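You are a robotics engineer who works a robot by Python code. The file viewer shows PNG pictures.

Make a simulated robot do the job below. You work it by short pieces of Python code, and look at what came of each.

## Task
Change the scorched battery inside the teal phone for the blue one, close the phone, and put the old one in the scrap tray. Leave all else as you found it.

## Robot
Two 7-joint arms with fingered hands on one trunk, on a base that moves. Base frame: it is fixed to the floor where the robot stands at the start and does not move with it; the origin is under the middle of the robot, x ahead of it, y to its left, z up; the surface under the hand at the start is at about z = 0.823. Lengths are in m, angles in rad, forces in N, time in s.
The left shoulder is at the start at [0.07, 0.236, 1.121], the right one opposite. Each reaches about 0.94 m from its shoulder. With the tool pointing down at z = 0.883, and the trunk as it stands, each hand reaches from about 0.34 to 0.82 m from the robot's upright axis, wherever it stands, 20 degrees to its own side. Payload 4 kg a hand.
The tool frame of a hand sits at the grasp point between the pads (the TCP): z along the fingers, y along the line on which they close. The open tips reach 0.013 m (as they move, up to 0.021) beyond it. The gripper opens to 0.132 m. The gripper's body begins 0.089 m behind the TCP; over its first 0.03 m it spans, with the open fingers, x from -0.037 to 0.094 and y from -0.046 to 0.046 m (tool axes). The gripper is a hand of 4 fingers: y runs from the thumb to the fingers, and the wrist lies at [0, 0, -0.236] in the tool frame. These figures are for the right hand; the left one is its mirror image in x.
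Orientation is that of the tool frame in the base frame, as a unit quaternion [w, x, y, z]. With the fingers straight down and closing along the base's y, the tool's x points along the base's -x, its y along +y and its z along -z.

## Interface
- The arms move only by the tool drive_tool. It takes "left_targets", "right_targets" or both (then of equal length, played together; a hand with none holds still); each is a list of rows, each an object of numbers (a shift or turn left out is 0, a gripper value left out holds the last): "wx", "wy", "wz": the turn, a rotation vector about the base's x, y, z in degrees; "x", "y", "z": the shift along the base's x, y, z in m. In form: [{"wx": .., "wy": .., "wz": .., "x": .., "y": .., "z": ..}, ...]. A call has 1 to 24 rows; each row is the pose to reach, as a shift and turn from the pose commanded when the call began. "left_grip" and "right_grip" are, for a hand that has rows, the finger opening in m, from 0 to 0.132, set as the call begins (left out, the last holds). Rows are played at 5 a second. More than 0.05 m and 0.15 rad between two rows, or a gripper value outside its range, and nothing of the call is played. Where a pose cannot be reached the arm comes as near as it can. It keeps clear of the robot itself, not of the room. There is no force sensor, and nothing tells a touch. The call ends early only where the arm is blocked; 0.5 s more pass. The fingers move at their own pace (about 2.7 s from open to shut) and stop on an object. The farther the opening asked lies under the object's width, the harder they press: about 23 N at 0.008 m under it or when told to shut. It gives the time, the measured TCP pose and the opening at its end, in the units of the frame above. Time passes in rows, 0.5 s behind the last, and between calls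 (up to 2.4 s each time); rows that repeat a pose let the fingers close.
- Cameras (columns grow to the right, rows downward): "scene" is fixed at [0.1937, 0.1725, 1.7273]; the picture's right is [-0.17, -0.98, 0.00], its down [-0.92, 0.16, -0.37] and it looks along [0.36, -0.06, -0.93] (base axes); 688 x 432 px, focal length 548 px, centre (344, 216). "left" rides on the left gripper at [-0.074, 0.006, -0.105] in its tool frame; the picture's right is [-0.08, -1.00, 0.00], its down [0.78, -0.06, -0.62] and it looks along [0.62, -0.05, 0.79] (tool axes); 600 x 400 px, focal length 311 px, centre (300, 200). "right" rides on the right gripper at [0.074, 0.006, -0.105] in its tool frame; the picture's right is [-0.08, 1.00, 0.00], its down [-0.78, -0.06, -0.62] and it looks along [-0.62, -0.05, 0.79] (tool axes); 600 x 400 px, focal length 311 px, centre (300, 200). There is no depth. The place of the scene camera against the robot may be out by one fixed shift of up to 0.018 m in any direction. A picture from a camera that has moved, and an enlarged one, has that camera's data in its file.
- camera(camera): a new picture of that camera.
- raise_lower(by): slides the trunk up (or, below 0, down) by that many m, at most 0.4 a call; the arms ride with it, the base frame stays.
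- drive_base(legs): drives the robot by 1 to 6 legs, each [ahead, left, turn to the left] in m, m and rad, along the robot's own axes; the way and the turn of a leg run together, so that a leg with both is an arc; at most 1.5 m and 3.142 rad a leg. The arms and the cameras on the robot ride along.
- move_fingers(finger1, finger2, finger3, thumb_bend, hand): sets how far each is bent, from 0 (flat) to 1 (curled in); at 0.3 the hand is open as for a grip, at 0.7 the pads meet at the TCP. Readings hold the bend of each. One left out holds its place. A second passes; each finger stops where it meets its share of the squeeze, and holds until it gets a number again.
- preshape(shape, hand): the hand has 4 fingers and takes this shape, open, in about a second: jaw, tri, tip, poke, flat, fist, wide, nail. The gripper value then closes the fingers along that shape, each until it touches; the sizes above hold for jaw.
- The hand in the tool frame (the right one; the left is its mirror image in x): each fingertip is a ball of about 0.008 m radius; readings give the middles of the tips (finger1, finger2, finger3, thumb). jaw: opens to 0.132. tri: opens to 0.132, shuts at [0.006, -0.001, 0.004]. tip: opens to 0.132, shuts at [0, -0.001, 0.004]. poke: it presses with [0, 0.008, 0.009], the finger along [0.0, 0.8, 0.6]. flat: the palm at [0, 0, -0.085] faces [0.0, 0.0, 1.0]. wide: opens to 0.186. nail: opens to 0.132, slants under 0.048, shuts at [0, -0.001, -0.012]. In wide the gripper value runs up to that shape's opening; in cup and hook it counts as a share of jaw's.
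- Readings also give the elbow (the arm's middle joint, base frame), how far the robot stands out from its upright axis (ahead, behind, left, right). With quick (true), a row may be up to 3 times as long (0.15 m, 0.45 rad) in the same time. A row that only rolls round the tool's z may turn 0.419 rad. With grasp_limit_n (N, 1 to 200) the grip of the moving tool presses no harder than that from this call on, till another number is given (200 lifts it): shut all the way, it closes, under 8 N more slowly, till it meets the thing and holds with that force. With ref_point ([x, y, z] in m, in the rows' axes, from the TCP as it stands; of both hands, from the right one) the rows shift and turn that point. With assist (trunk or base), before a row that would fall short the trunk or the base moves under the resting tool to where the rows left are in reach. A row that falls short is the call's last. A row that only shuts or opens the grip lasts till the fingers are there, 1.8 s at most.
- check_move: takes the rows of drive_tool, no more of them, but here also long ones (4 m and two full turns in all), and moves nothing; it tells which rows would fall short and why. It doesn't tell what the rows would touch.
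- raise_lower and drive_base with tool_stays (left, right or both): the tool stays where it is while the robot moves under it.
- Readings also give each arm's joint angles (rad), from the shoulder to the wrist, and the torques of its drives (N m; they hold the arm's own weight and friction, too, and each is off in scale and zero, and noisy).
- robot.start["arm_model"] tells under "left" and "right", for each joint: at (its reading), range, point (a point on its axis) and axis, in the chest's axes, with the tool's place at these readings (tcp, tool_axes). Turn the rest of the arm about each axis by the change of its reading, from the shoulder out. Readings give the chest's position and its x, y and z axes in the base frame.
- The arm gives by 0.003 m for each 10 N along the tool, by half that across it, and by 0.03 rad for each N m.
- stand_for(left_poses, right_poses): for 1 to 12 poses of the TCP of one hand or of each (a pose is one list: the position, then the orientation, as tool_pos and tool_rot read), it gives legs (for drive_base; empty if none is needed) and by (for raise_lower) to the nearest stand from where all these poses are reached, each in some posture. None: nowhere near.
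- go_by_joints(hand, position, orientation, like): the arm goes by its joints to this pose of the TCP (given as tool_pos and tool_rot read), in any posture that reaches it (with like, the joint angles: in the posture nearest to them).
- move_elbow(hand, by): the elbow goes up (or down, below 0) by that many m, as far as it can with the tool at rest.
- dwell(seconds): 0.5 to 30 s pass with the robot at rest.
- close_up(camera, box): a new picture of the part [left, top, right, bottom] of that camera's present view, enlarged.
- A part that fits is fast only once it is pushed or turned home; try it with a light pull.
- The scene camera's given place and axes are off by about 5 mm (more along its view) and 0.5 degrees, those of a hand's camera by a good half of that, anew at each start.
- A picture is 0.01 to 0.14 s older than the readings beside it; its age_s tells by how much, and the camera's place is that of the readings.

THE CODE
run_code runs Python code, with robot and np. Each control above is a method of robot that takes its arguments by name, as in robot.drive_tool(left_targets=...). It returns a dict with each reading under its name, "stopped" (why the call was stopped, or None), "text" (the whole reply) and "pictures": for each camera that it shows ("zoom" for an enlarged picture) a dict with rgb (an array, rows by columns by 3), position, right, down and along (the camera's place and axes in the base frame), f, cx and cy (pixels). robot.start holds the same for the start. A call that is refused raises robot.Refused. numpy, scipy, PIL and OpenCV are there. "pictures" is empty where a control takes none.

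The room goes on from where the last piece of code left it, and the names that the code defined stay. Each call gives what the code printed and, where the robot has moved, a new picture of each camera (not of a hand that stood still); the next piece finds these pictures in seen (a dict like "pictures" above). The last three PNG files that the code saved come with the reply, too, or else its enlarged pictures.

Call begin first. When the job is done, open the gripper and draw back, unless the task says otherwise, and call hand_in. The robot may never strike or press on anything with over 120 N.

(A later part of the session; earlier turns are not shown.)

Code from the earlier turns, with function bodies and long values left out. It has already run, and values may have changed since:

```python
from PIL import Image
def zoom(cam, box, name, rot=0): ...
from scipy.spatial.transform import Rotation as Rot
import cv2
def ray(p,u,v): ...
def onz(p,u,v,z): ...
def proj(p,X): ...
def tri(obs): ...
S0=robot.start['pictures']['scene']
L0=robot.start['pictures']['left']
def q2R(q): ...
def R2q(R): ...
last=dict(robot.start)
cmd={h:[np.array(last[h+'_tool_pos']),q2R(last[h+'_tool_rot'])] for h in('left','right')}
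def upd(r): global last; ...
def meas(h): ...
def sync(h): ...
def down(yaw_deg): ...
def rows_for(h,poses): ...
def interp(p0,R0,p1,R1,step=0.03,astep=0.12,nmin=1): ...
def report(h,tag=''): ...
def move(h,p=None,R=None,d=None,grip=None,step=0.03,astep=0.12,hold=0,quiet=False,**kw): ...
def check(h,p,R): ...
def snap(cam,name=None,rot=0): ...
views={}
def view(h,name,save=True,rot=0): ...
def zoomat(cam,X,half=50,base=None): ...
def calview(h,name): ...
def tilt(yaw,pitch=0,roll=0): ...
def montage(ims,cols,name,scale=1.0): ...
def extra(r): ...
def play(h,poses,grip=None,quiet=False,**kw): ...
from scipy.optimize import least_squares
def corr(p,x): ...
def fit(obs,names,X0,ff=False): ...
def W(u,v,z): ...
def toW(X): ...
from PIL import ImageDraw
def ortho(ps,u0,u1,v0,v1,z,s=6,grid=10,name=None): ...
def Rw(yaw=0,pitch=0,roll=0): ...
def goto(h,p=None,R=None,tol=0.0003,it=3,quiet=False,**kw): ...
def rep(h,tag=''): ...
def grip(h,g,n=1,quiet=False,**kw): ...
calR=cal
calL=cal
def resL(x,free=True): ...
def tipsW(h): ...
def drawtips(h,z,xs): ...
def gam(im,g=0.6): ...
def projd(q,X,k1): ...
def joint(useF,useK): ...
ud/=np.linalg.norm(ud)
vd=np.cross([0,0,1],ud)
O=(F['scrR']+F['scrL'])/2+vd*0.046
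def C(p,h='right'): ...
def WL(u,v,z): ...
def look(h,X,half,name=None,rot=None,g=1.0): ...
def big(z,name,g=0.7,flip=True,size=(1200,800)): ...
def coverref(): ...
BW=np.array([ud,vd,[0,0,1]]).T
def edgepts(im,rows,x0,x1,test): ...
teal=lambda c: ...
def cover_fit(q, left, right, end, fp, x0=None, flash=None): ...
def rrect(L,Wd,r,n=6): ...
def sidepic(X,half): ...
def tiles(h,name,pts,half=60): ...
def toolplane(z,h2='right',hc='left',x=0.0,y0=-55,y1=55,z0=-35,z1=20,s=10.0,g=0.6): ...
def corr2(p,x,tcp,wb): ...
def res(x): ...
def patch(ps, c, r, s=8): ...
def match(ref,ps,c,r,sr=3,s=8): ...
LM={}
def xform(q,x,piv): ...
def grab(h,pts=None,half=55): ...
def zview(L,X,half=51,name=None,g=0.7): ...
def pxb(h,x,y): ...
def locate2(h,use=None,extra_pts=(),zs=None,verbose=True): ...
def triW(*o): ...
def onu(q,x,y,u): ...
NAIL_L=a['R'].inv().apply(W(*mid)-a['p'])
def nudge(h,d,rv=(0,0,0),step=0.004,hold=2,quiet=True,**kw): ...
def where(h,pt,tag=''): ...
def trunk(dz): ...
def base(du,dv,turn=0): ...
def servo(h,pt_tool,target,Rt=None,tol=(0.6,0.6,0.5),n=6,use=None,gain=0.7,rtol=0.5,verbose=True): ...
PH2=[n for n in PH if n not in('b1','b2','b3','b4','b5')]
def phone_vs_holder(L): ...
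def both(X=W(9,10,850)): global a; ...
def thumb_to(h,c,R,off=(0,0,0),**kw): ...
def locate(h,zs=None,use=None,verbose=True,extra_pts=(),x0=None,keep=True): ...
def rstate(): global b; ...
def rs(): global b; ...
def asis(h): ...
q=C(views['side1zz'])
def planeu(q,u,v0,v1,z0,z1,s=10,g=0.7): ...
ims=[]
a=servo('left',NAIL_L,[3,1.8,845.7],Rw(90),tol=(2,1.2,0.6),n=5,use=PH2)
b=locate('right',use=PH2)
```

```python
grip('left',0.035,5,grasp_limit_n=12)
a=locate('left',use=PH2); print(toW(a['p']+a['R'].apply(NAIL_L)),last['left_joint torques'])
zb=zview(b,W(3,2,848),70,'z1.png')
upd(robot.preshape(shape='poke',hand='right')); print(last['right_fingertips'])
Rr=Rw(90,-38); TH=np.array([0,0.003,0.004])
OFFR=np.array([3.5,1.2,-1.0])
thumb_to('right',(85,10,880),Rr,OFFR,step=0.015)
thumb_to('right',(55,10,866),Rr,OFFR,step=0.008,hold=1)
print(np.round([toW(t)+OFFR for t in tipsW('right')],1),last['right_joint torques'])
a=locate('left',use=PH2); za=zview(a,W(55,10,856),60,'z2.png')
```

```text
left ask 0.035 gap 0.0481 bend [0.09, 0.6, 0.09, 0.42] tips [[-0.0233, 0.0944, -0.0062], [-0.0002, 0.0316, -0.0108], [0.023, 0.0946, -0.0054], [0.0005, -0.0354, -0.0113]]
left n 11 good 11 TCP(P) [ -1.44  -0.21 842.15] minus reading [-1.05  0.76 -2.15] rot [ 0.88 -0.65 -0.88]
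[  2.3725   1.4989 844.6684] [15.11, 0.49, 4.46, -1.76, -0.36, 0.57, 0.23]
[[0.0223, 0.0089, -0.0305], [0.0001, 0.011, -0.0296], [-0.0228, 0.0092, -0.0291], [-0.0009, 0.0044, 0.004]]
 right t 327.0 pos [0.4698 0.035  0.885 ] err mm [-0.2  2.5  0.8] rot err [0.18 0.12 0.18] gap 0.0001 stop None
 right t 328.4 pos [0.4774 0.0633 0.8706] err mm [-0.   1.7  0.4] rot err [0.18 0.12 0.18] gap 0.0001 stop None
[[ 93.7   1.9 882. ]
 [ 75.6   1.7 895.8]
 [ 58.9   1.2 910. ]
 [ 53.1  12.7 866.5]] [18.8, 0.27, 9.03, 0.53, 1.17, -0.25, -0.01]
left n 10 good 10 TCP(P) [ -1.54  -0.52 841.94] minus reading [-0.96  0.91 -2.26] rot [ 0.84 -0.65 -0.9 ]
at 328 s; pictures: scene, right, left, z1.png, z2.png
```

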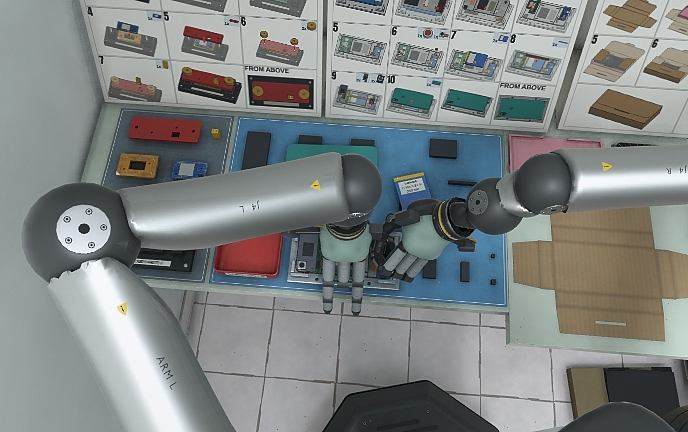

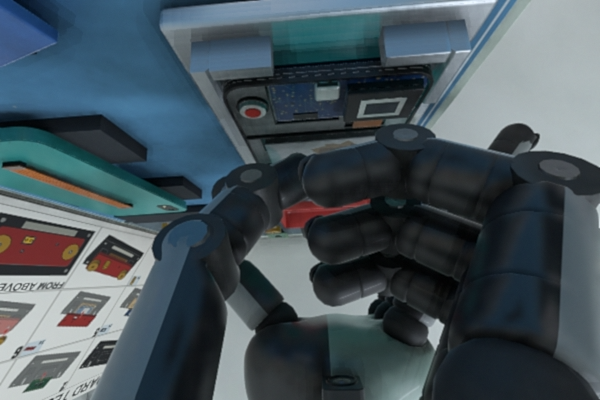

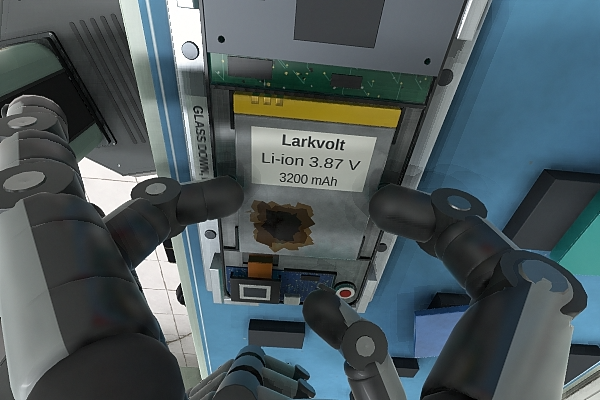

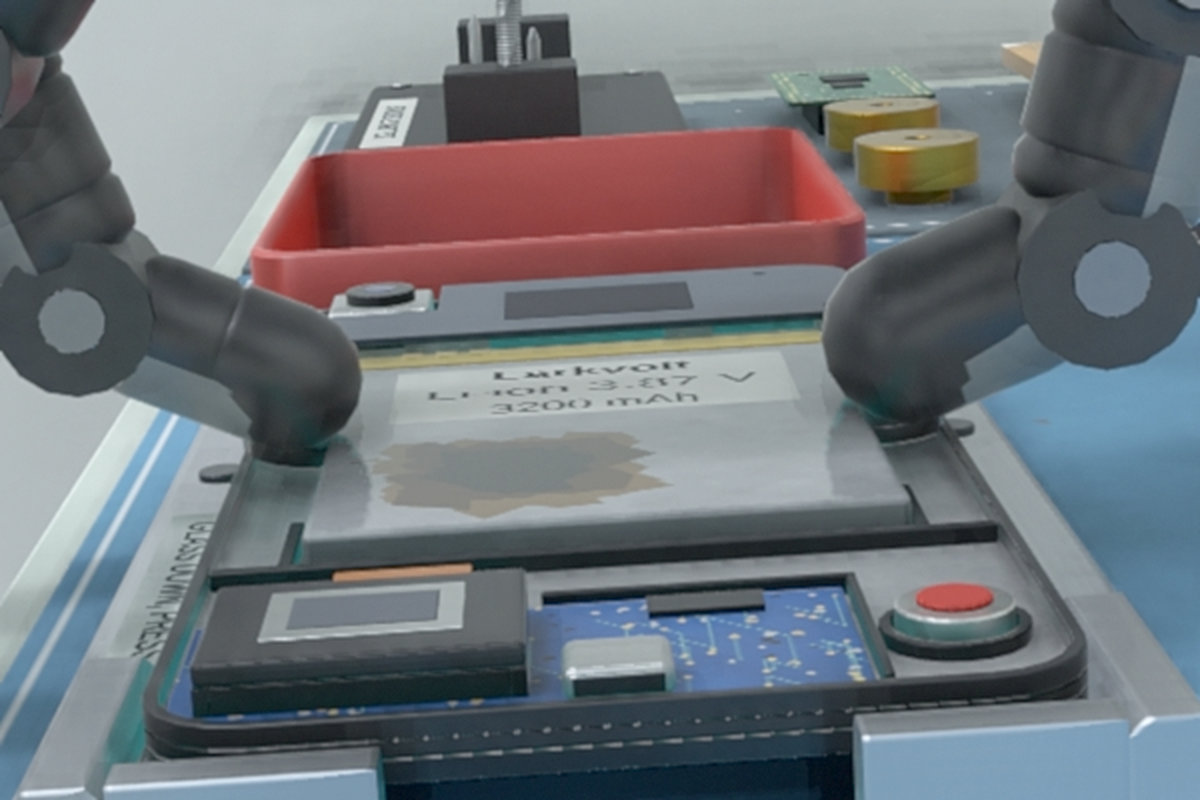

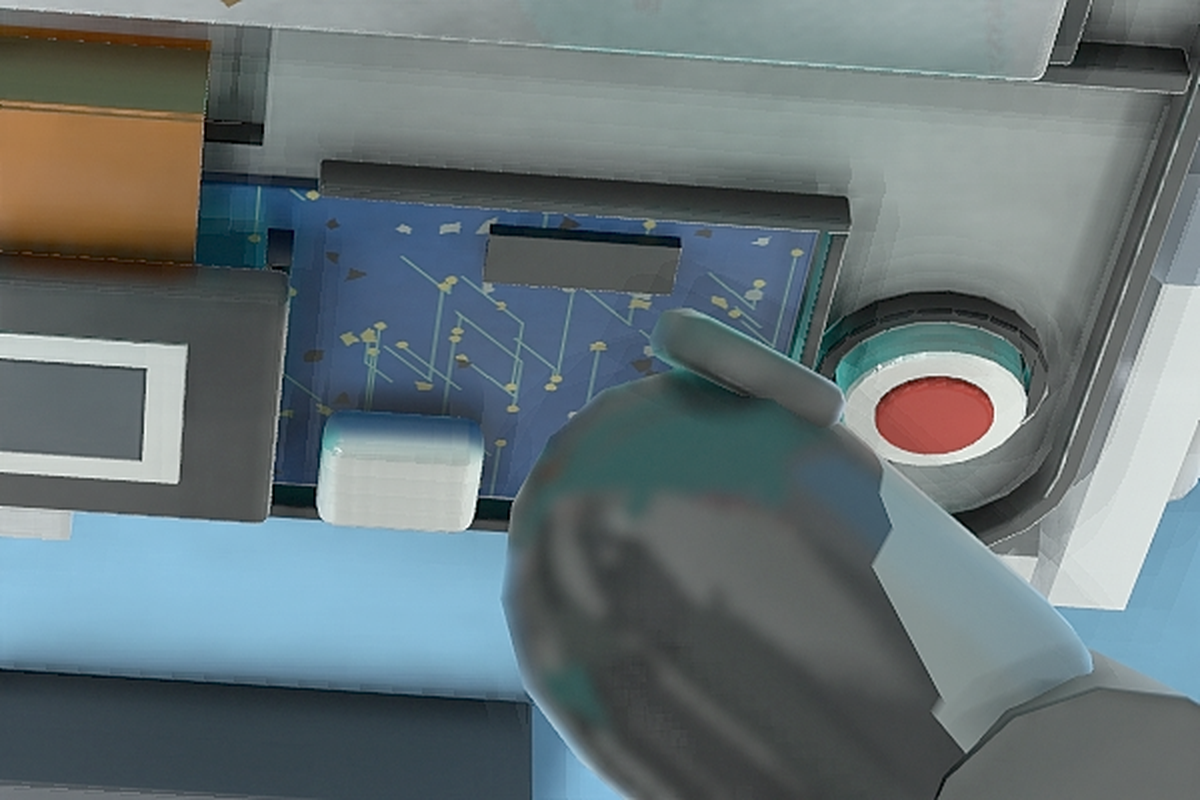

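```python
o,d=ray(za,*pxb('left',690,570)); print([np.round(toW(o+d*(z-o[2])/d[2]),1) for z in (0.863,0.866,0.869)], 0.009*za['f']/95)
for dd in ([2,-2,-8],[0,0,-3],[0,0,-3],[0,0,-2]):
    nudge('right',dd,step=0.003,hold=1); print(np.round(toW(tipsW('right')[3])+OFFR,1),np.round(toW(cmd['right'][0]),1),last['right_joint torques'])
a=locate('left',use=PH2); za=zview(a,W(50,10,848),70,'z1.png')
```

```text
[array([ 58.3,  14.6, 863. ]), array([ 53.7,  13.8, 866. ]), array([ 49.2,  13.1, 869. ])] 0.14736315789473683
[ 55.4  12.2 858.2] [ 56.    9.8 862.2] [18.96, -0.48, 9.06, 0.48, 1.1, -0.2, -0.01]
[ 55.2  12.2 856.5] [ 56.    9.8 859.2] [19.04, 0.05, 8.92, 0.35, 1.19, -0.06, -0.1]
[ 56.5  10.8 854.7] [ 56.    9.8 856.2] [18.93, 0.27, 8.89, 0.45, 1.08, -0.14, -0.04]
[ 55.9  11.1 852.6] [ 56.    9.8 854.2] [16.75, -0.13, 6.66, 1.37, 0.21, 0.04, -0.03]
left n 9 good 9 TCP(P) [ -1.61  -0.69 841.97] minus reading [-0.96  0.86 -2.23] rot [ 0.76 -0.65 -0.9 ]
at 331 s; pictures: scene, right, z1.png
```

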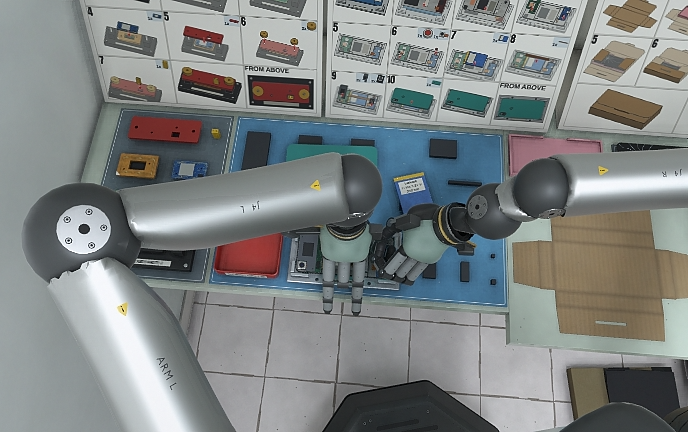

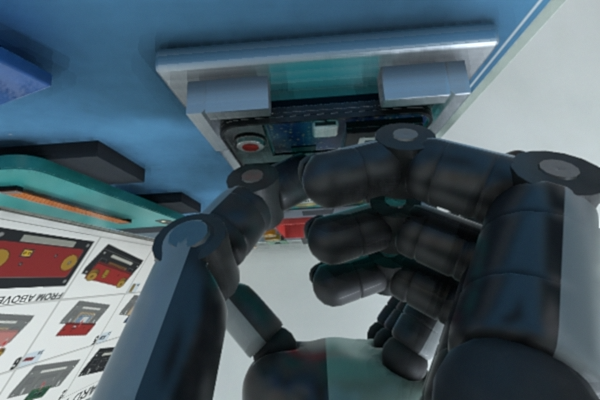

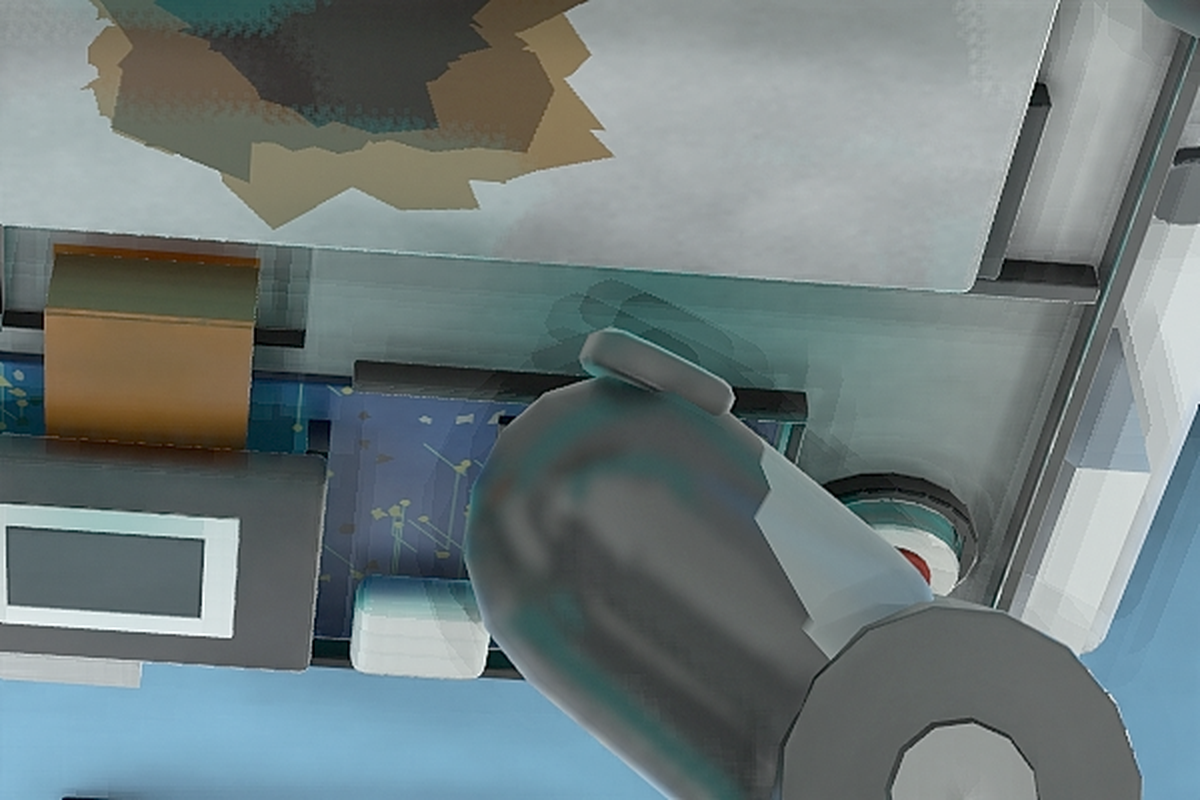

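```python
nudge('right',[0,0,-3.5],step=0.0018,hold=1); print(np.round(toW(tipsW('right')[3])+OFFR,1),last['right_joint torques'])
ims=[]
for i in range(3):
    nudge('left',[0,0,3],step=0.0015,hold=1)
    a=locate('left',use=PH2,keep=False); print(toW(a['p']+a['R'].apply(NAIL_L)),last['left_finger_gap'],last['left_joint torques'][0],last['right_joint torques'][0])
    ims.append(a['zs'][0]['rgb']); ims.append(zview(a,W(-36,-20,845),70)['rgb'])
    if np.abs(np.degrees(BW.T@a['x'][3:])-[0.8,-0.6,-0.9]).max()>1.0: print('phone tilts'); break
montage(ims,2,'z1.png')
```

```text
[ 57.    9.9 852.5] [14.94, -0.94, 3.79, 1.91, -0.99, 0.41, -0.01]
left n 9 good 9 TCP(P) [ -1.78  -0.43 841.85] minus reading [-1.32  1.48 -2.25] rot [ 0.62 -0.62 -0.85]
[  2.0365   1.2977 844.3489] 0.0479 18.32 14.41
left n 9 good 9 TCP(P) [ -1.59  -1.2  844.71] minus reading [-0.65  1.66 -2.19] rot [ 0.65 -0.68 -0.82]
[  2.2242   0.5257 847.2163] 0.0478 18.45 14.72
left n 9 good 9 TCP(P) [ -3.41  -1.48 848.21] minus reading [-1.02  1.76 -2.79] rot [ 0.69 -0.62 -1.06]
[  0.4166   0.2359 850.718 ] 0.0478 18.87 14.57
at 335 s; pictures: scene, left, z1.png
```

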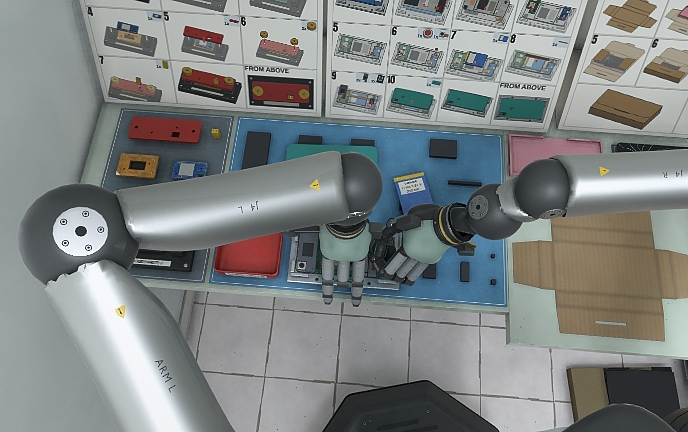

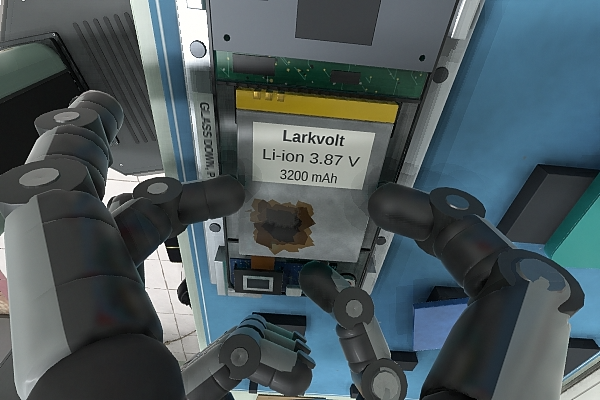

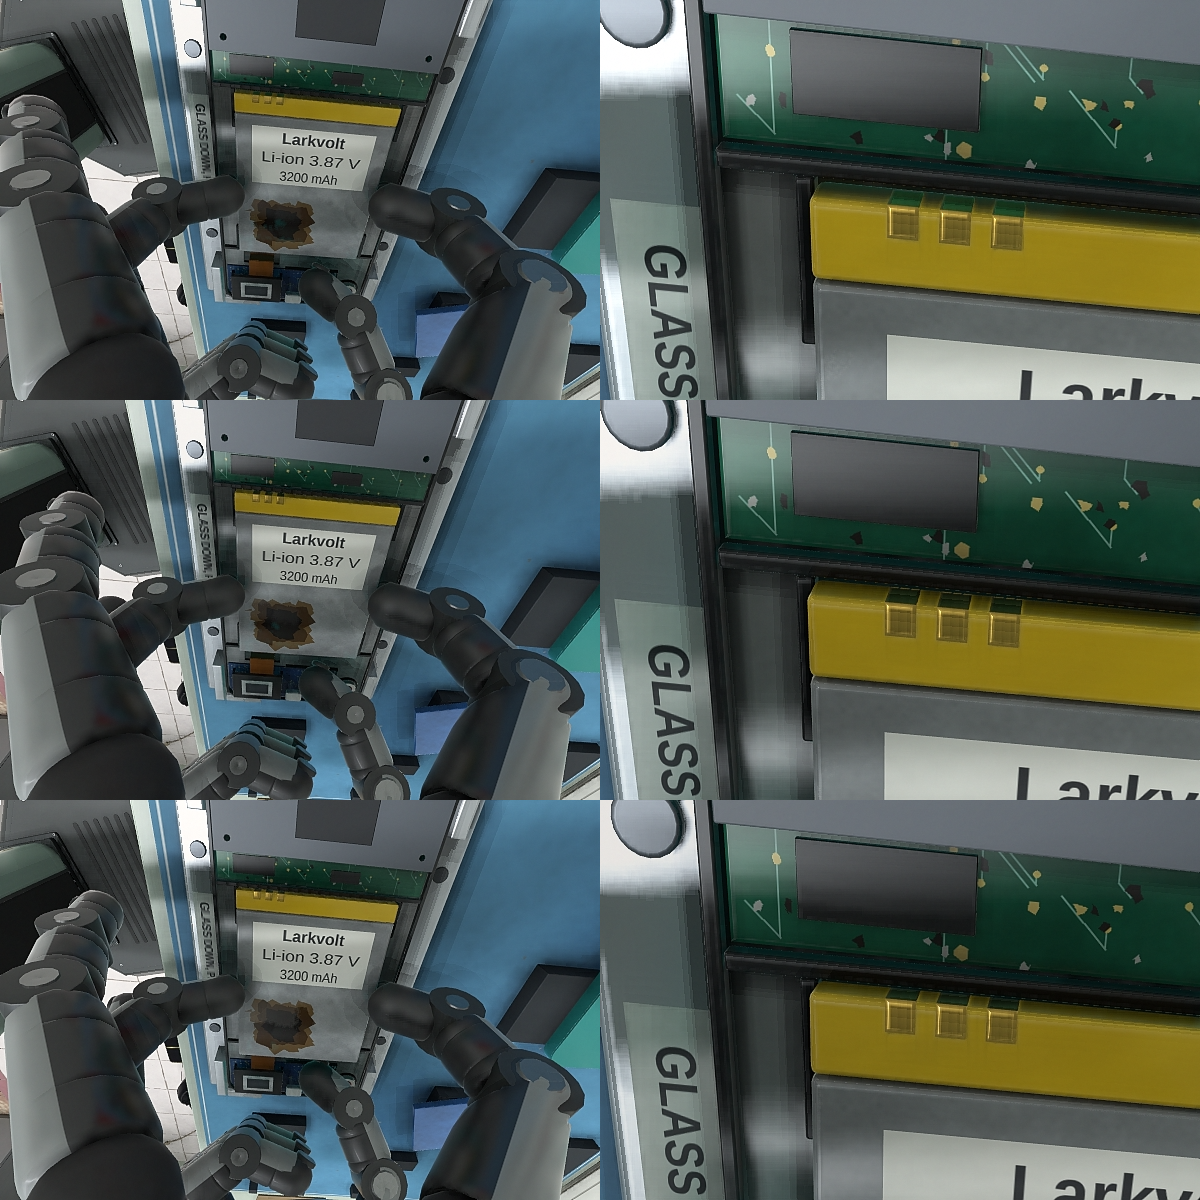

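```python
BL={n:LM[n] for n in('b1','b2','b3','b4')}
def batt_pose(L,x0,marks=BL,verbose=True):
    # x: shift (mm) and turn (deg) of the battery from its seated pose
    c0=np.array([3,2.2,845.6]); x=np.array(x0,float)
    for it,sr in enumerate((5,2,1.2)):
        R=Rot.from_rotvec(np.radians(x[3:])); Rb=Rot.from_matrix(BW@R.as_matrix()@BW.T); qs=[]
        for q in L['qs']:
            q=dict(q); q['position']=W(*c0)+Rb.inv().apply(q['position']-W(*(c0+x[:3])))
            for k in('right','down','along'): q[k]=Rb.inv().apply(q[k])
            qs.append(q)
        ob=[]
        for n,l in marks.items():
            m=match(l['ref'],qs,l['c'],l['r'],sr)
            if m is not None and m[1]>0.7: ob.append((l['c'],proj(qs[0],W(l['c'][0]+m[0][0],l['c'][1]+m[0][1],l['c'][2]))))
        def res(y):
            R=Rot.from_rotvec(np.radians(y[3:]))
            return np.concatenate([proj(L['qs'][0],W(*(c0+y[:3]+R.apply(c-c0))))-uv for c,uv in ob]+[(y-x0)*0.01])
        s=least_squares(res,x); x=s.x
    if verbose: print('battery',len(ob),np.round(x,2),'res',np.round(np.abs(s.fun[:-6]).max(),2) if ob else None)
    return x
a=locate('left',use=PH2,extra_pts=[W(l['c'][0],l['c'][1],849) for l in BL.values()],keep=False); xb=batt_pose(a,[-1,-1,5,0,-6,0])
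nudge('left',[0,0,3],step=0.0015,hold=1)
a=locate('left',use=PH2,extra_pts=[W(l['c'][0],l['c'][1],852) for l in BL.values()],keep=False); xb=batt_pose(a,xb+[0,0,3,0,0,0])
print(toW(a['p']+a['R'].apply(NAIL_L)),last['left_finger_gap'],last['left_joint torques'][0],last['right_joint torques'][0])
zview(a,W(0,2,850),130,'z1.png');
```

```text
left n 9 good 9 TCP(P) [ -3.41  -1.48 848.21] minus reading [-1.02  1.76 -2.78] rot [ 0.69 -0.62 -1.06]
battery 4 [-1.05 -0.58  4.83 -0.16 -4.31 -0.01] res 0.12
left n 10 good 10 TCP(P) [ -2.79  -0.77 850.85] minus reading [-1.15  2.17 -2.65] rot [ 0.7  -0.6  -0.95]
battery 4 [-1.24 -0.97  7.54  0.35 -7.91 -0.5 ] res 0.07
[  1.0334   0.9464 853.3562] 0.0474 18.34 14.96
at 336 s; pictures: scene, z1.png
```

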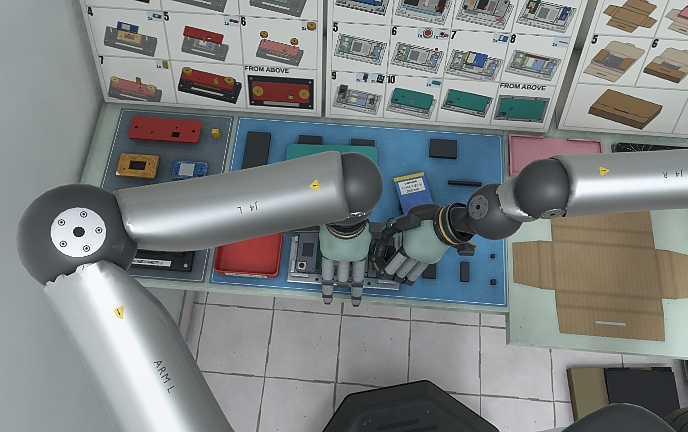

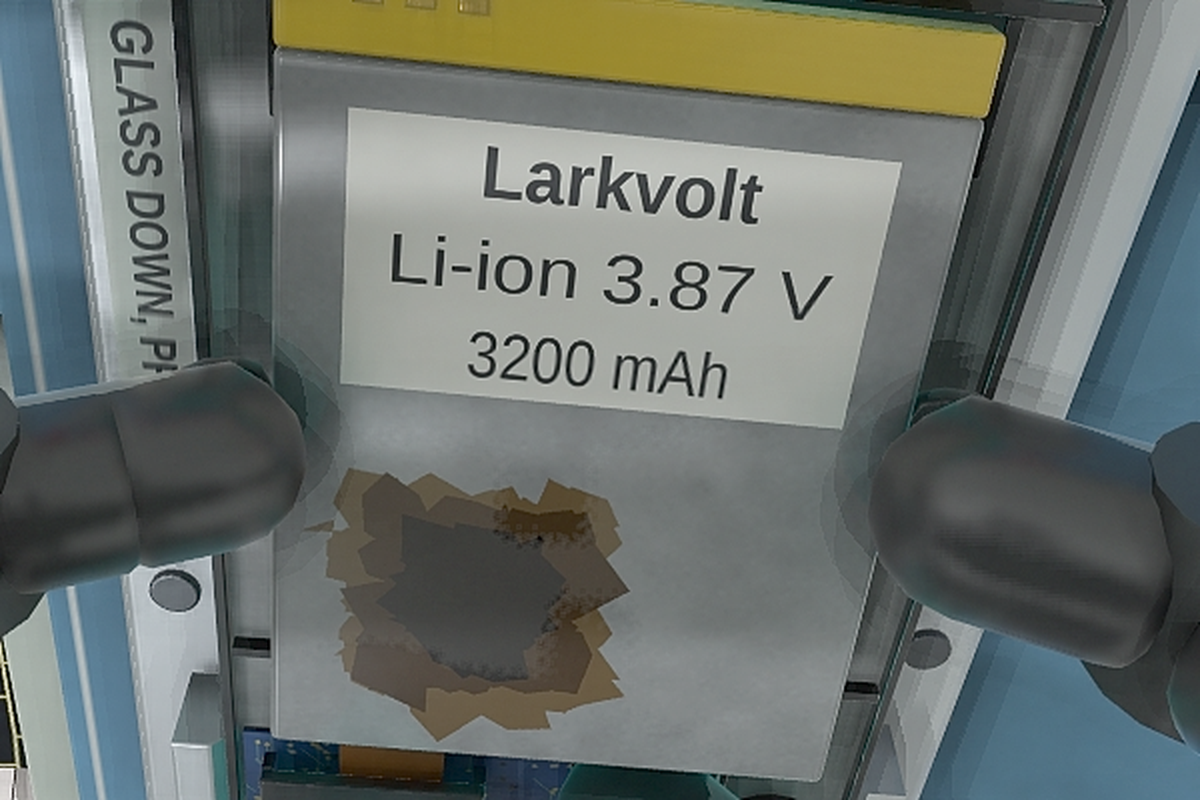

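```python
def bstate(dz):
    global a,xb
    a=locate('left',use=PH2,extra_pts=[W(l['c'][0],l['c'][1],845.6+xb[2]+dz) for l in BL.values()],keep=False,verbose=False); xb=batt_pose(a,xb+[0,0,dz,0,0,0])
    print(toW(a['p']+a['R'].apply(NAIL_L)),last['left_finger_gap'],last['left_joint torques'][0],last['right_joint torques'][0],'yellow end up',round(xb[2]+39*np.sin(np.radians(xb[4])),1))
nudge('left',[2,0.5,1],step=0.0015,hold=1); bstate(1)
nudge('left',[0,0,3],step=0.0015,hold=1); bstate(3)
zview(a,W(0,2,850),130,'z1.png');
```

```text
battery 4 [ 0.69 -2.35  9.39  0.18 -7.55 -0.26] res 0.08
[  4.103   -0.1813 855.6718] 0.0477 18.17 14.69 yellow end up 4.3
battery 4 [ 1.39 -3.37 12.04  0.19 -7.56 -0.24] res 0.07
[  4.48    -2.6527 858.925 ] 0.0477 18.54 15.21 yellow end up 6.9
at 337 s; pictures: scene, left, z1.png
```

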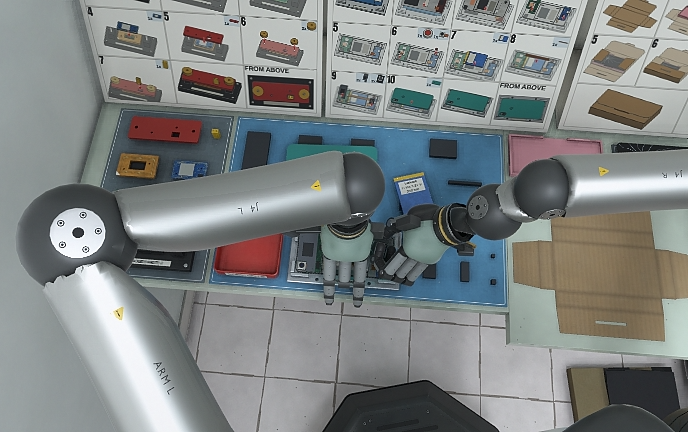

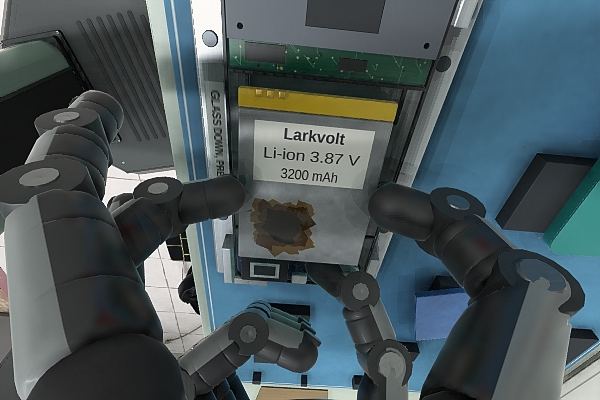

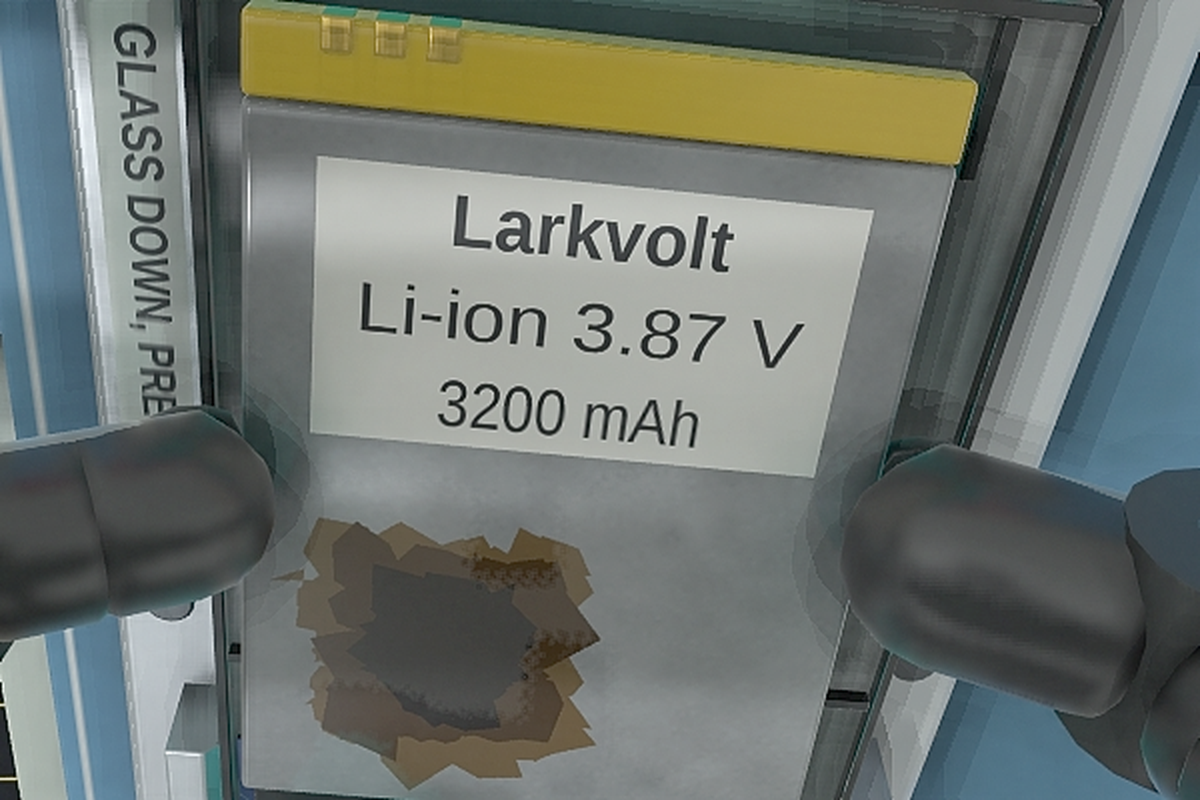

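```python
nudge('left',[-8,0,18],step=0.005,hold=0)
nudge('right',[0,0,12],step=0.004,hold=0)
move('right',W(110,5,910),Rw(90,-30),step=0.02)
upd(robot.preshape(shape='jaw',hand='right'))
print(last['left_finger_gap'])
ims=[]
for q in (C(L0,'left'),C(calL[0]['base'],'left'),C(calR[6]['base']),C(views['a1'])):
    ims.append(ortho(q,-250,-70,-70,70,846,s=3.2,grid=10))
montage(ims,2,'z1.png')
z=zoom('scene',[205,210,300,290],'z2.png')
```

```text
right t 341.0 pos [0.4585 0.0086 0.9085] err mm [ 1.5 -0.4 -1.5] rot err [ 0.23 -0.04 -0.08] gap 0.0001 stop None
0.0477
at 342 s; pictures: scene, right, left, z1.png, z2.png
```

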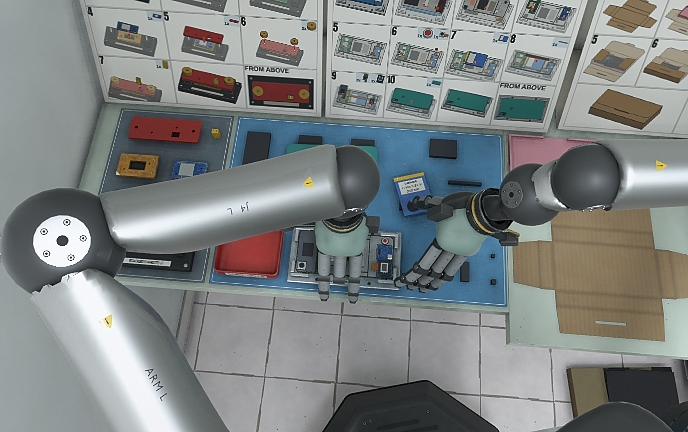

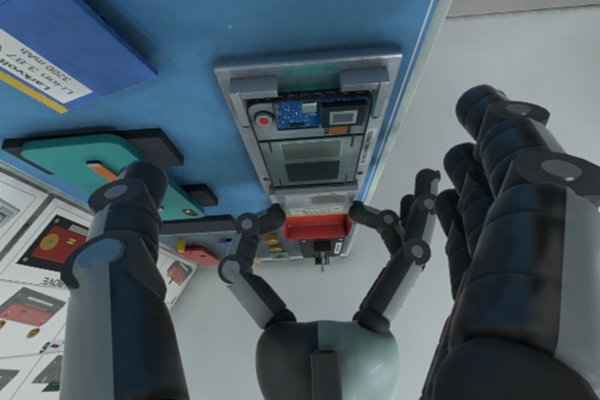

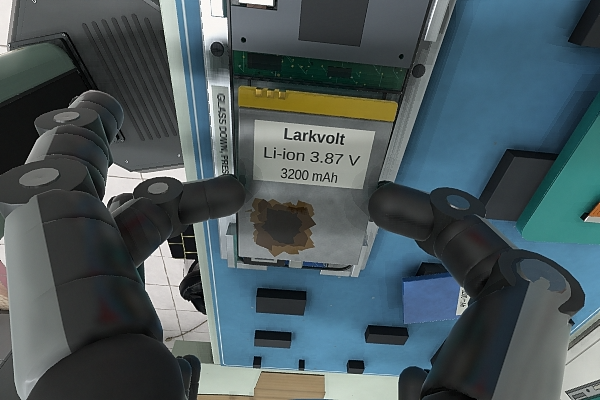

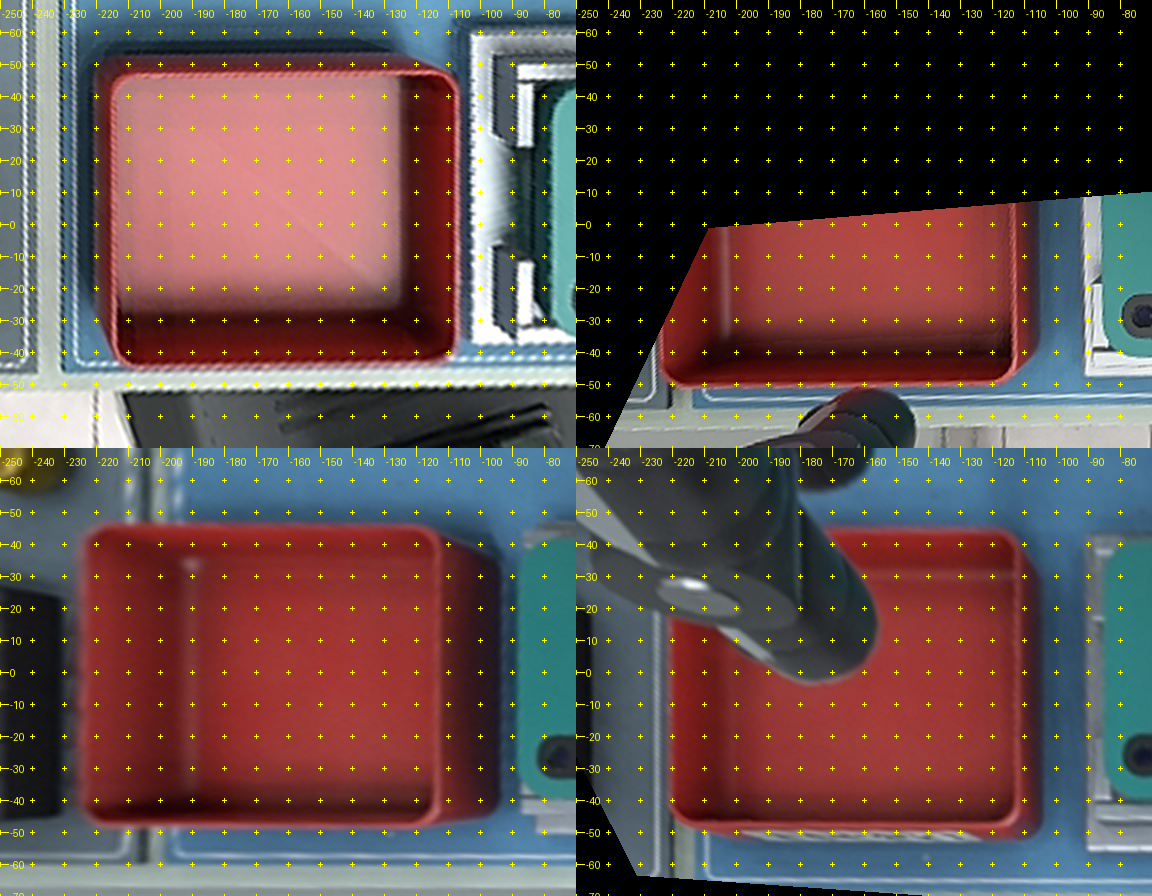

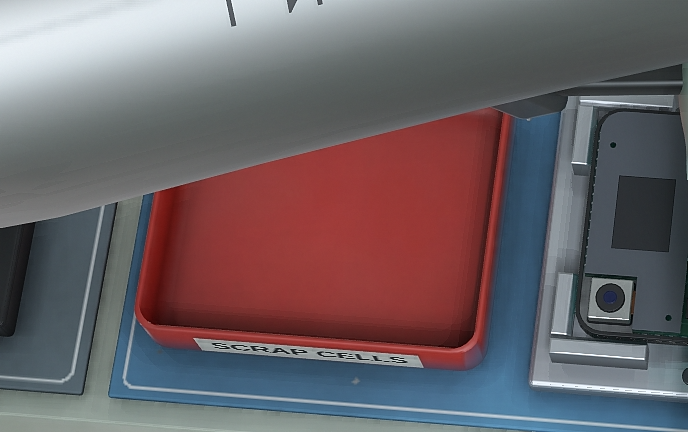

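```python
print('fixture pin',tri([(C(L0,'left'),256,137),(S0,177,240)])[0], toW(tri([(C(L0,'left'),256,137),(S0,177,240)])[0]))
print(check('left',WL(-168,-2,885),Rw(90)).split('\n')[0]); print(check('left',WL(-168,-2,848),Rw(90,18)).split('\n')[0])
move('left',WL(-20,-2,885),Rw(90),step=0.008,quiet=True)
move('left',WL(-166,-2,885),Rw(90),step=0.014,hold=0); print(last['left_finger_gap'])
move('left',WL(-168,-2,868),Rw(90,18),step=0.005,astep=0.04,hold=1); print(last['left_finger_gap'])
move('right',W(10,0,900),Rw(90,-30),step=0.03,hold=1)
b=locate2('right',use=PH2); zb=zview(b,W(-165,0,855),70,'z1.png')
```

```text
fixture pin [0.5355 0.3939 0.862 ] [-282.3602  -14.0008  861.9939]
every row is in reach
every row is in reach
 left t 345.5 pos [0.5155 0.2784 0.8848] err mm [-2.3  1.8  2.1] rot err [-0.14  0.18  0.09] gap 0.0477 stop None
0.0477
 left t 347.6 pos [0.5174 0.2792 0.8679] err mm [-0.9  0.6  2.2] rot err [-0.16 -0.35  0.05] gap 0.0477 stop None
0.0477
 right t 349.7 pos [0.4792 0.1086 0.9007] err mm [2.3 1.5 0.7] rot err [0.07 0.11 0.05] gap 0.1314 stop None
right n 9 good 9 TCP(P) [  9.72   1.78 901.28] minus reading [ 1.75 -0.11  0.58] rot [ 0.55 -0.45 -0.5 ]
at 350 s; pictures: scene, right, left, z1.png
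```

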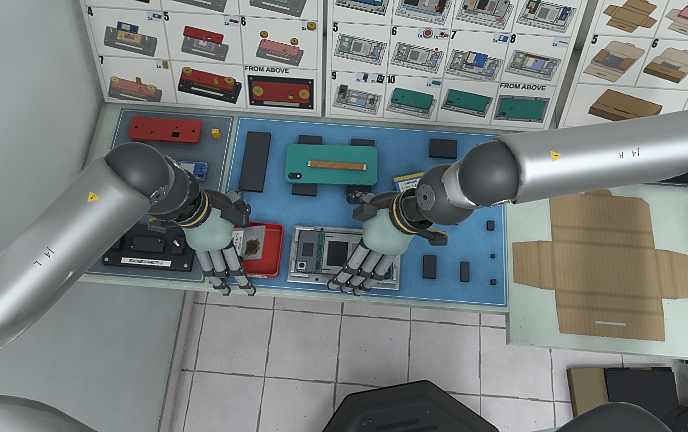

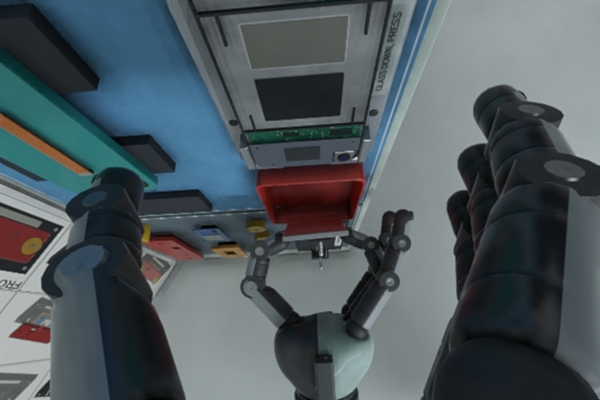

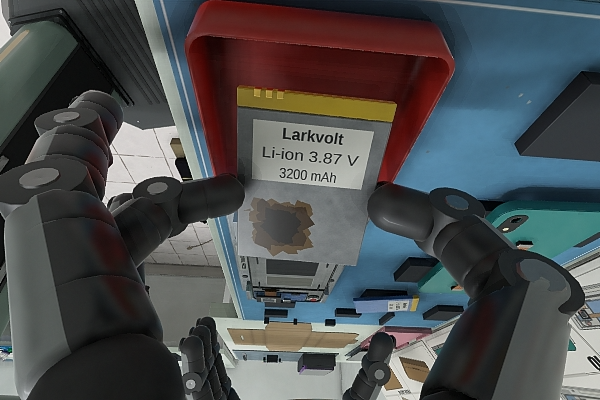

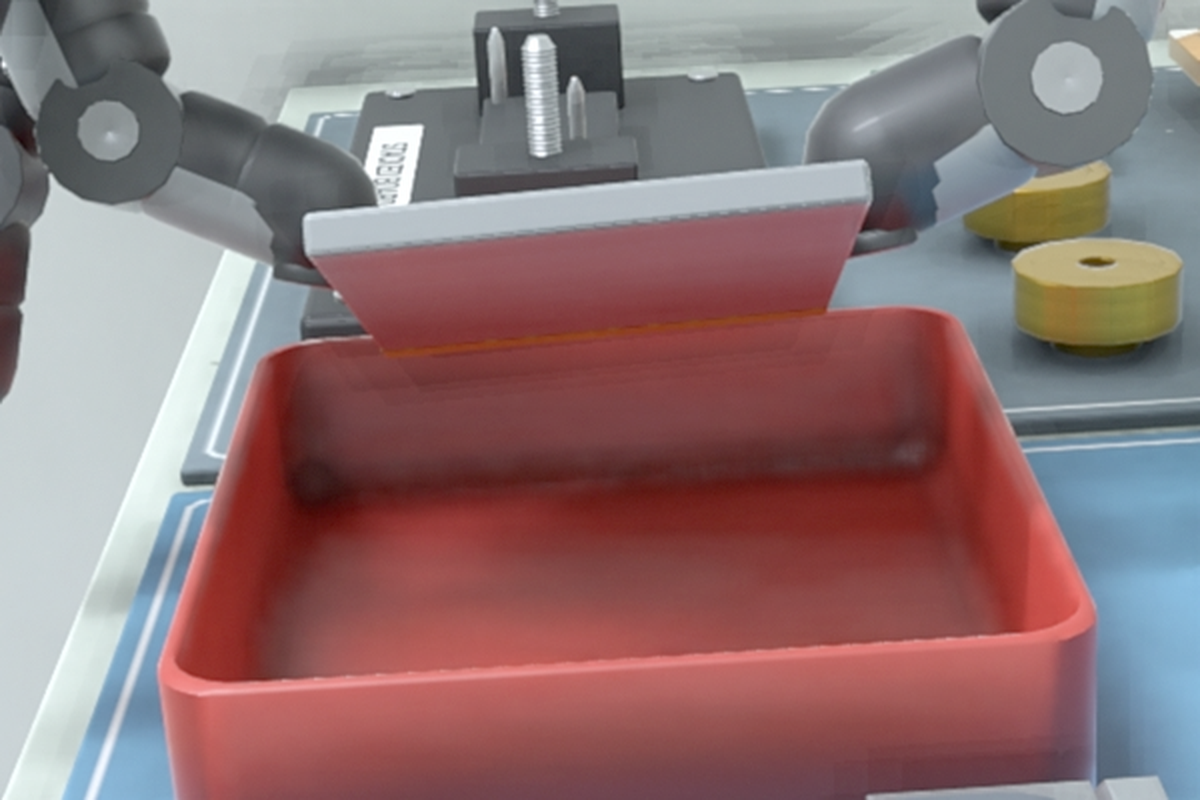

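```python
print(onu(zb,*pxb('right',273,270),-166),onu(zb,*pxb('right',917,236),-166),'yellow edge',onu(zb,*pxb('right',600,333),-200))
print('rim',[np.round(toW(onz(zb,*pxb('right',x,y),0.849)),1) for x,y in ((163,670),(1095,610),(600,667),(600,325))])
nudge('left',[0,0,-14],step=0.005,hold=1)
zb=zview(b,W(-165,0,850),70); print(last['left_joint torques'])
nudge('left',[0,0,-5],step=0.0025,hold=1)
zb2=zview(b,W(-165,0,850),70,'z1.png'); print(last['left_joint torques'])
```

```text
[-166.    -36.36  872.21] [-166.     37.12  872.23] yellow edge [-200.      0.61  851.68]
rim [array([-109.7,  -44.4,  849. ]), array([-110.7,   47. ,  849. ]), array([-104.4,   -2.2,  849. ]), array([-211.8,    0.8,  849. ])]
[17.42, -4.31, 8.17, -2.17, 0.48, 0.53, 0.31]
[17.04, -3.87, 8.5, -1.67, 0.65, 0.38, 0.28]
at 352 s; pictures: scene, left, z1.png
```

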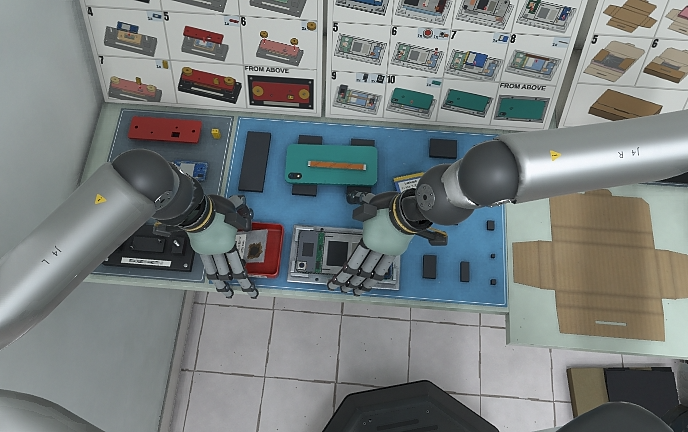

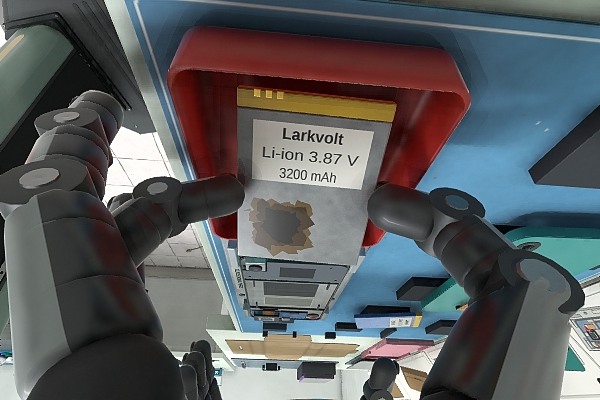

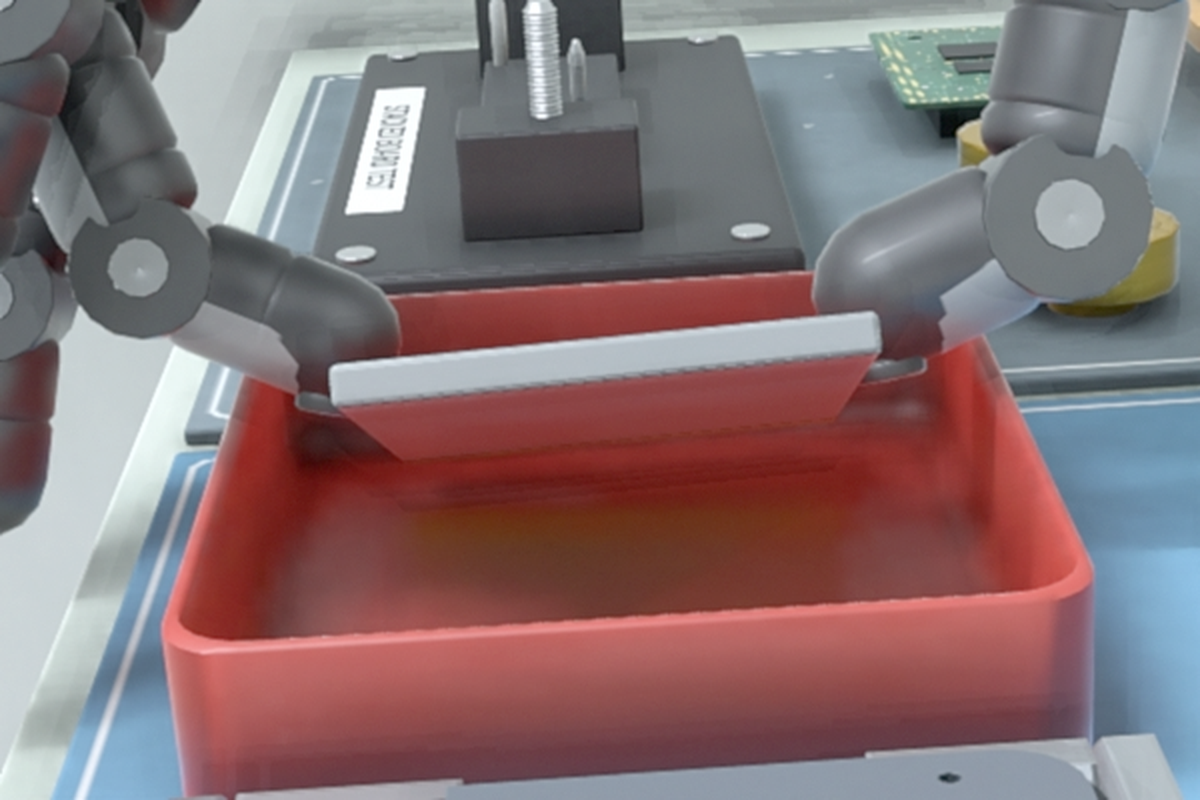

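```python
ims=[]
nudge('left',[1,-1,-6.5],step=0.0022,hold=1); print(last['left_joint torques'])
ims.append(gam(zview(b,W(-165,0,848),70)['rgb'],.7)[::-1,::-1])
grip('left',0.0525,2); ims.append(gam(zview(b,W(-165,0,848),70)['rgb'],.7)[::-1,::-1]); ims.append(snap('left')['rgb'])
montage(ims,2,'z1.png')
```

```text
[15.63, -3.93, 7.31, -2.0, 0.42, 0.3, 0.16]
left ask 0.0525 gap 0.0512 bend [0.24, 0.58, 0.23, 0.42] tips [[-0.0227, 0.08, 0.0024], [0.0002, 0.0328, -0.0076], [0.0229, 0.0809, 0.0015], [0.0002, -0.0363, -0.0104]]
at 355 s; pictures: scene, left, z1.png
```

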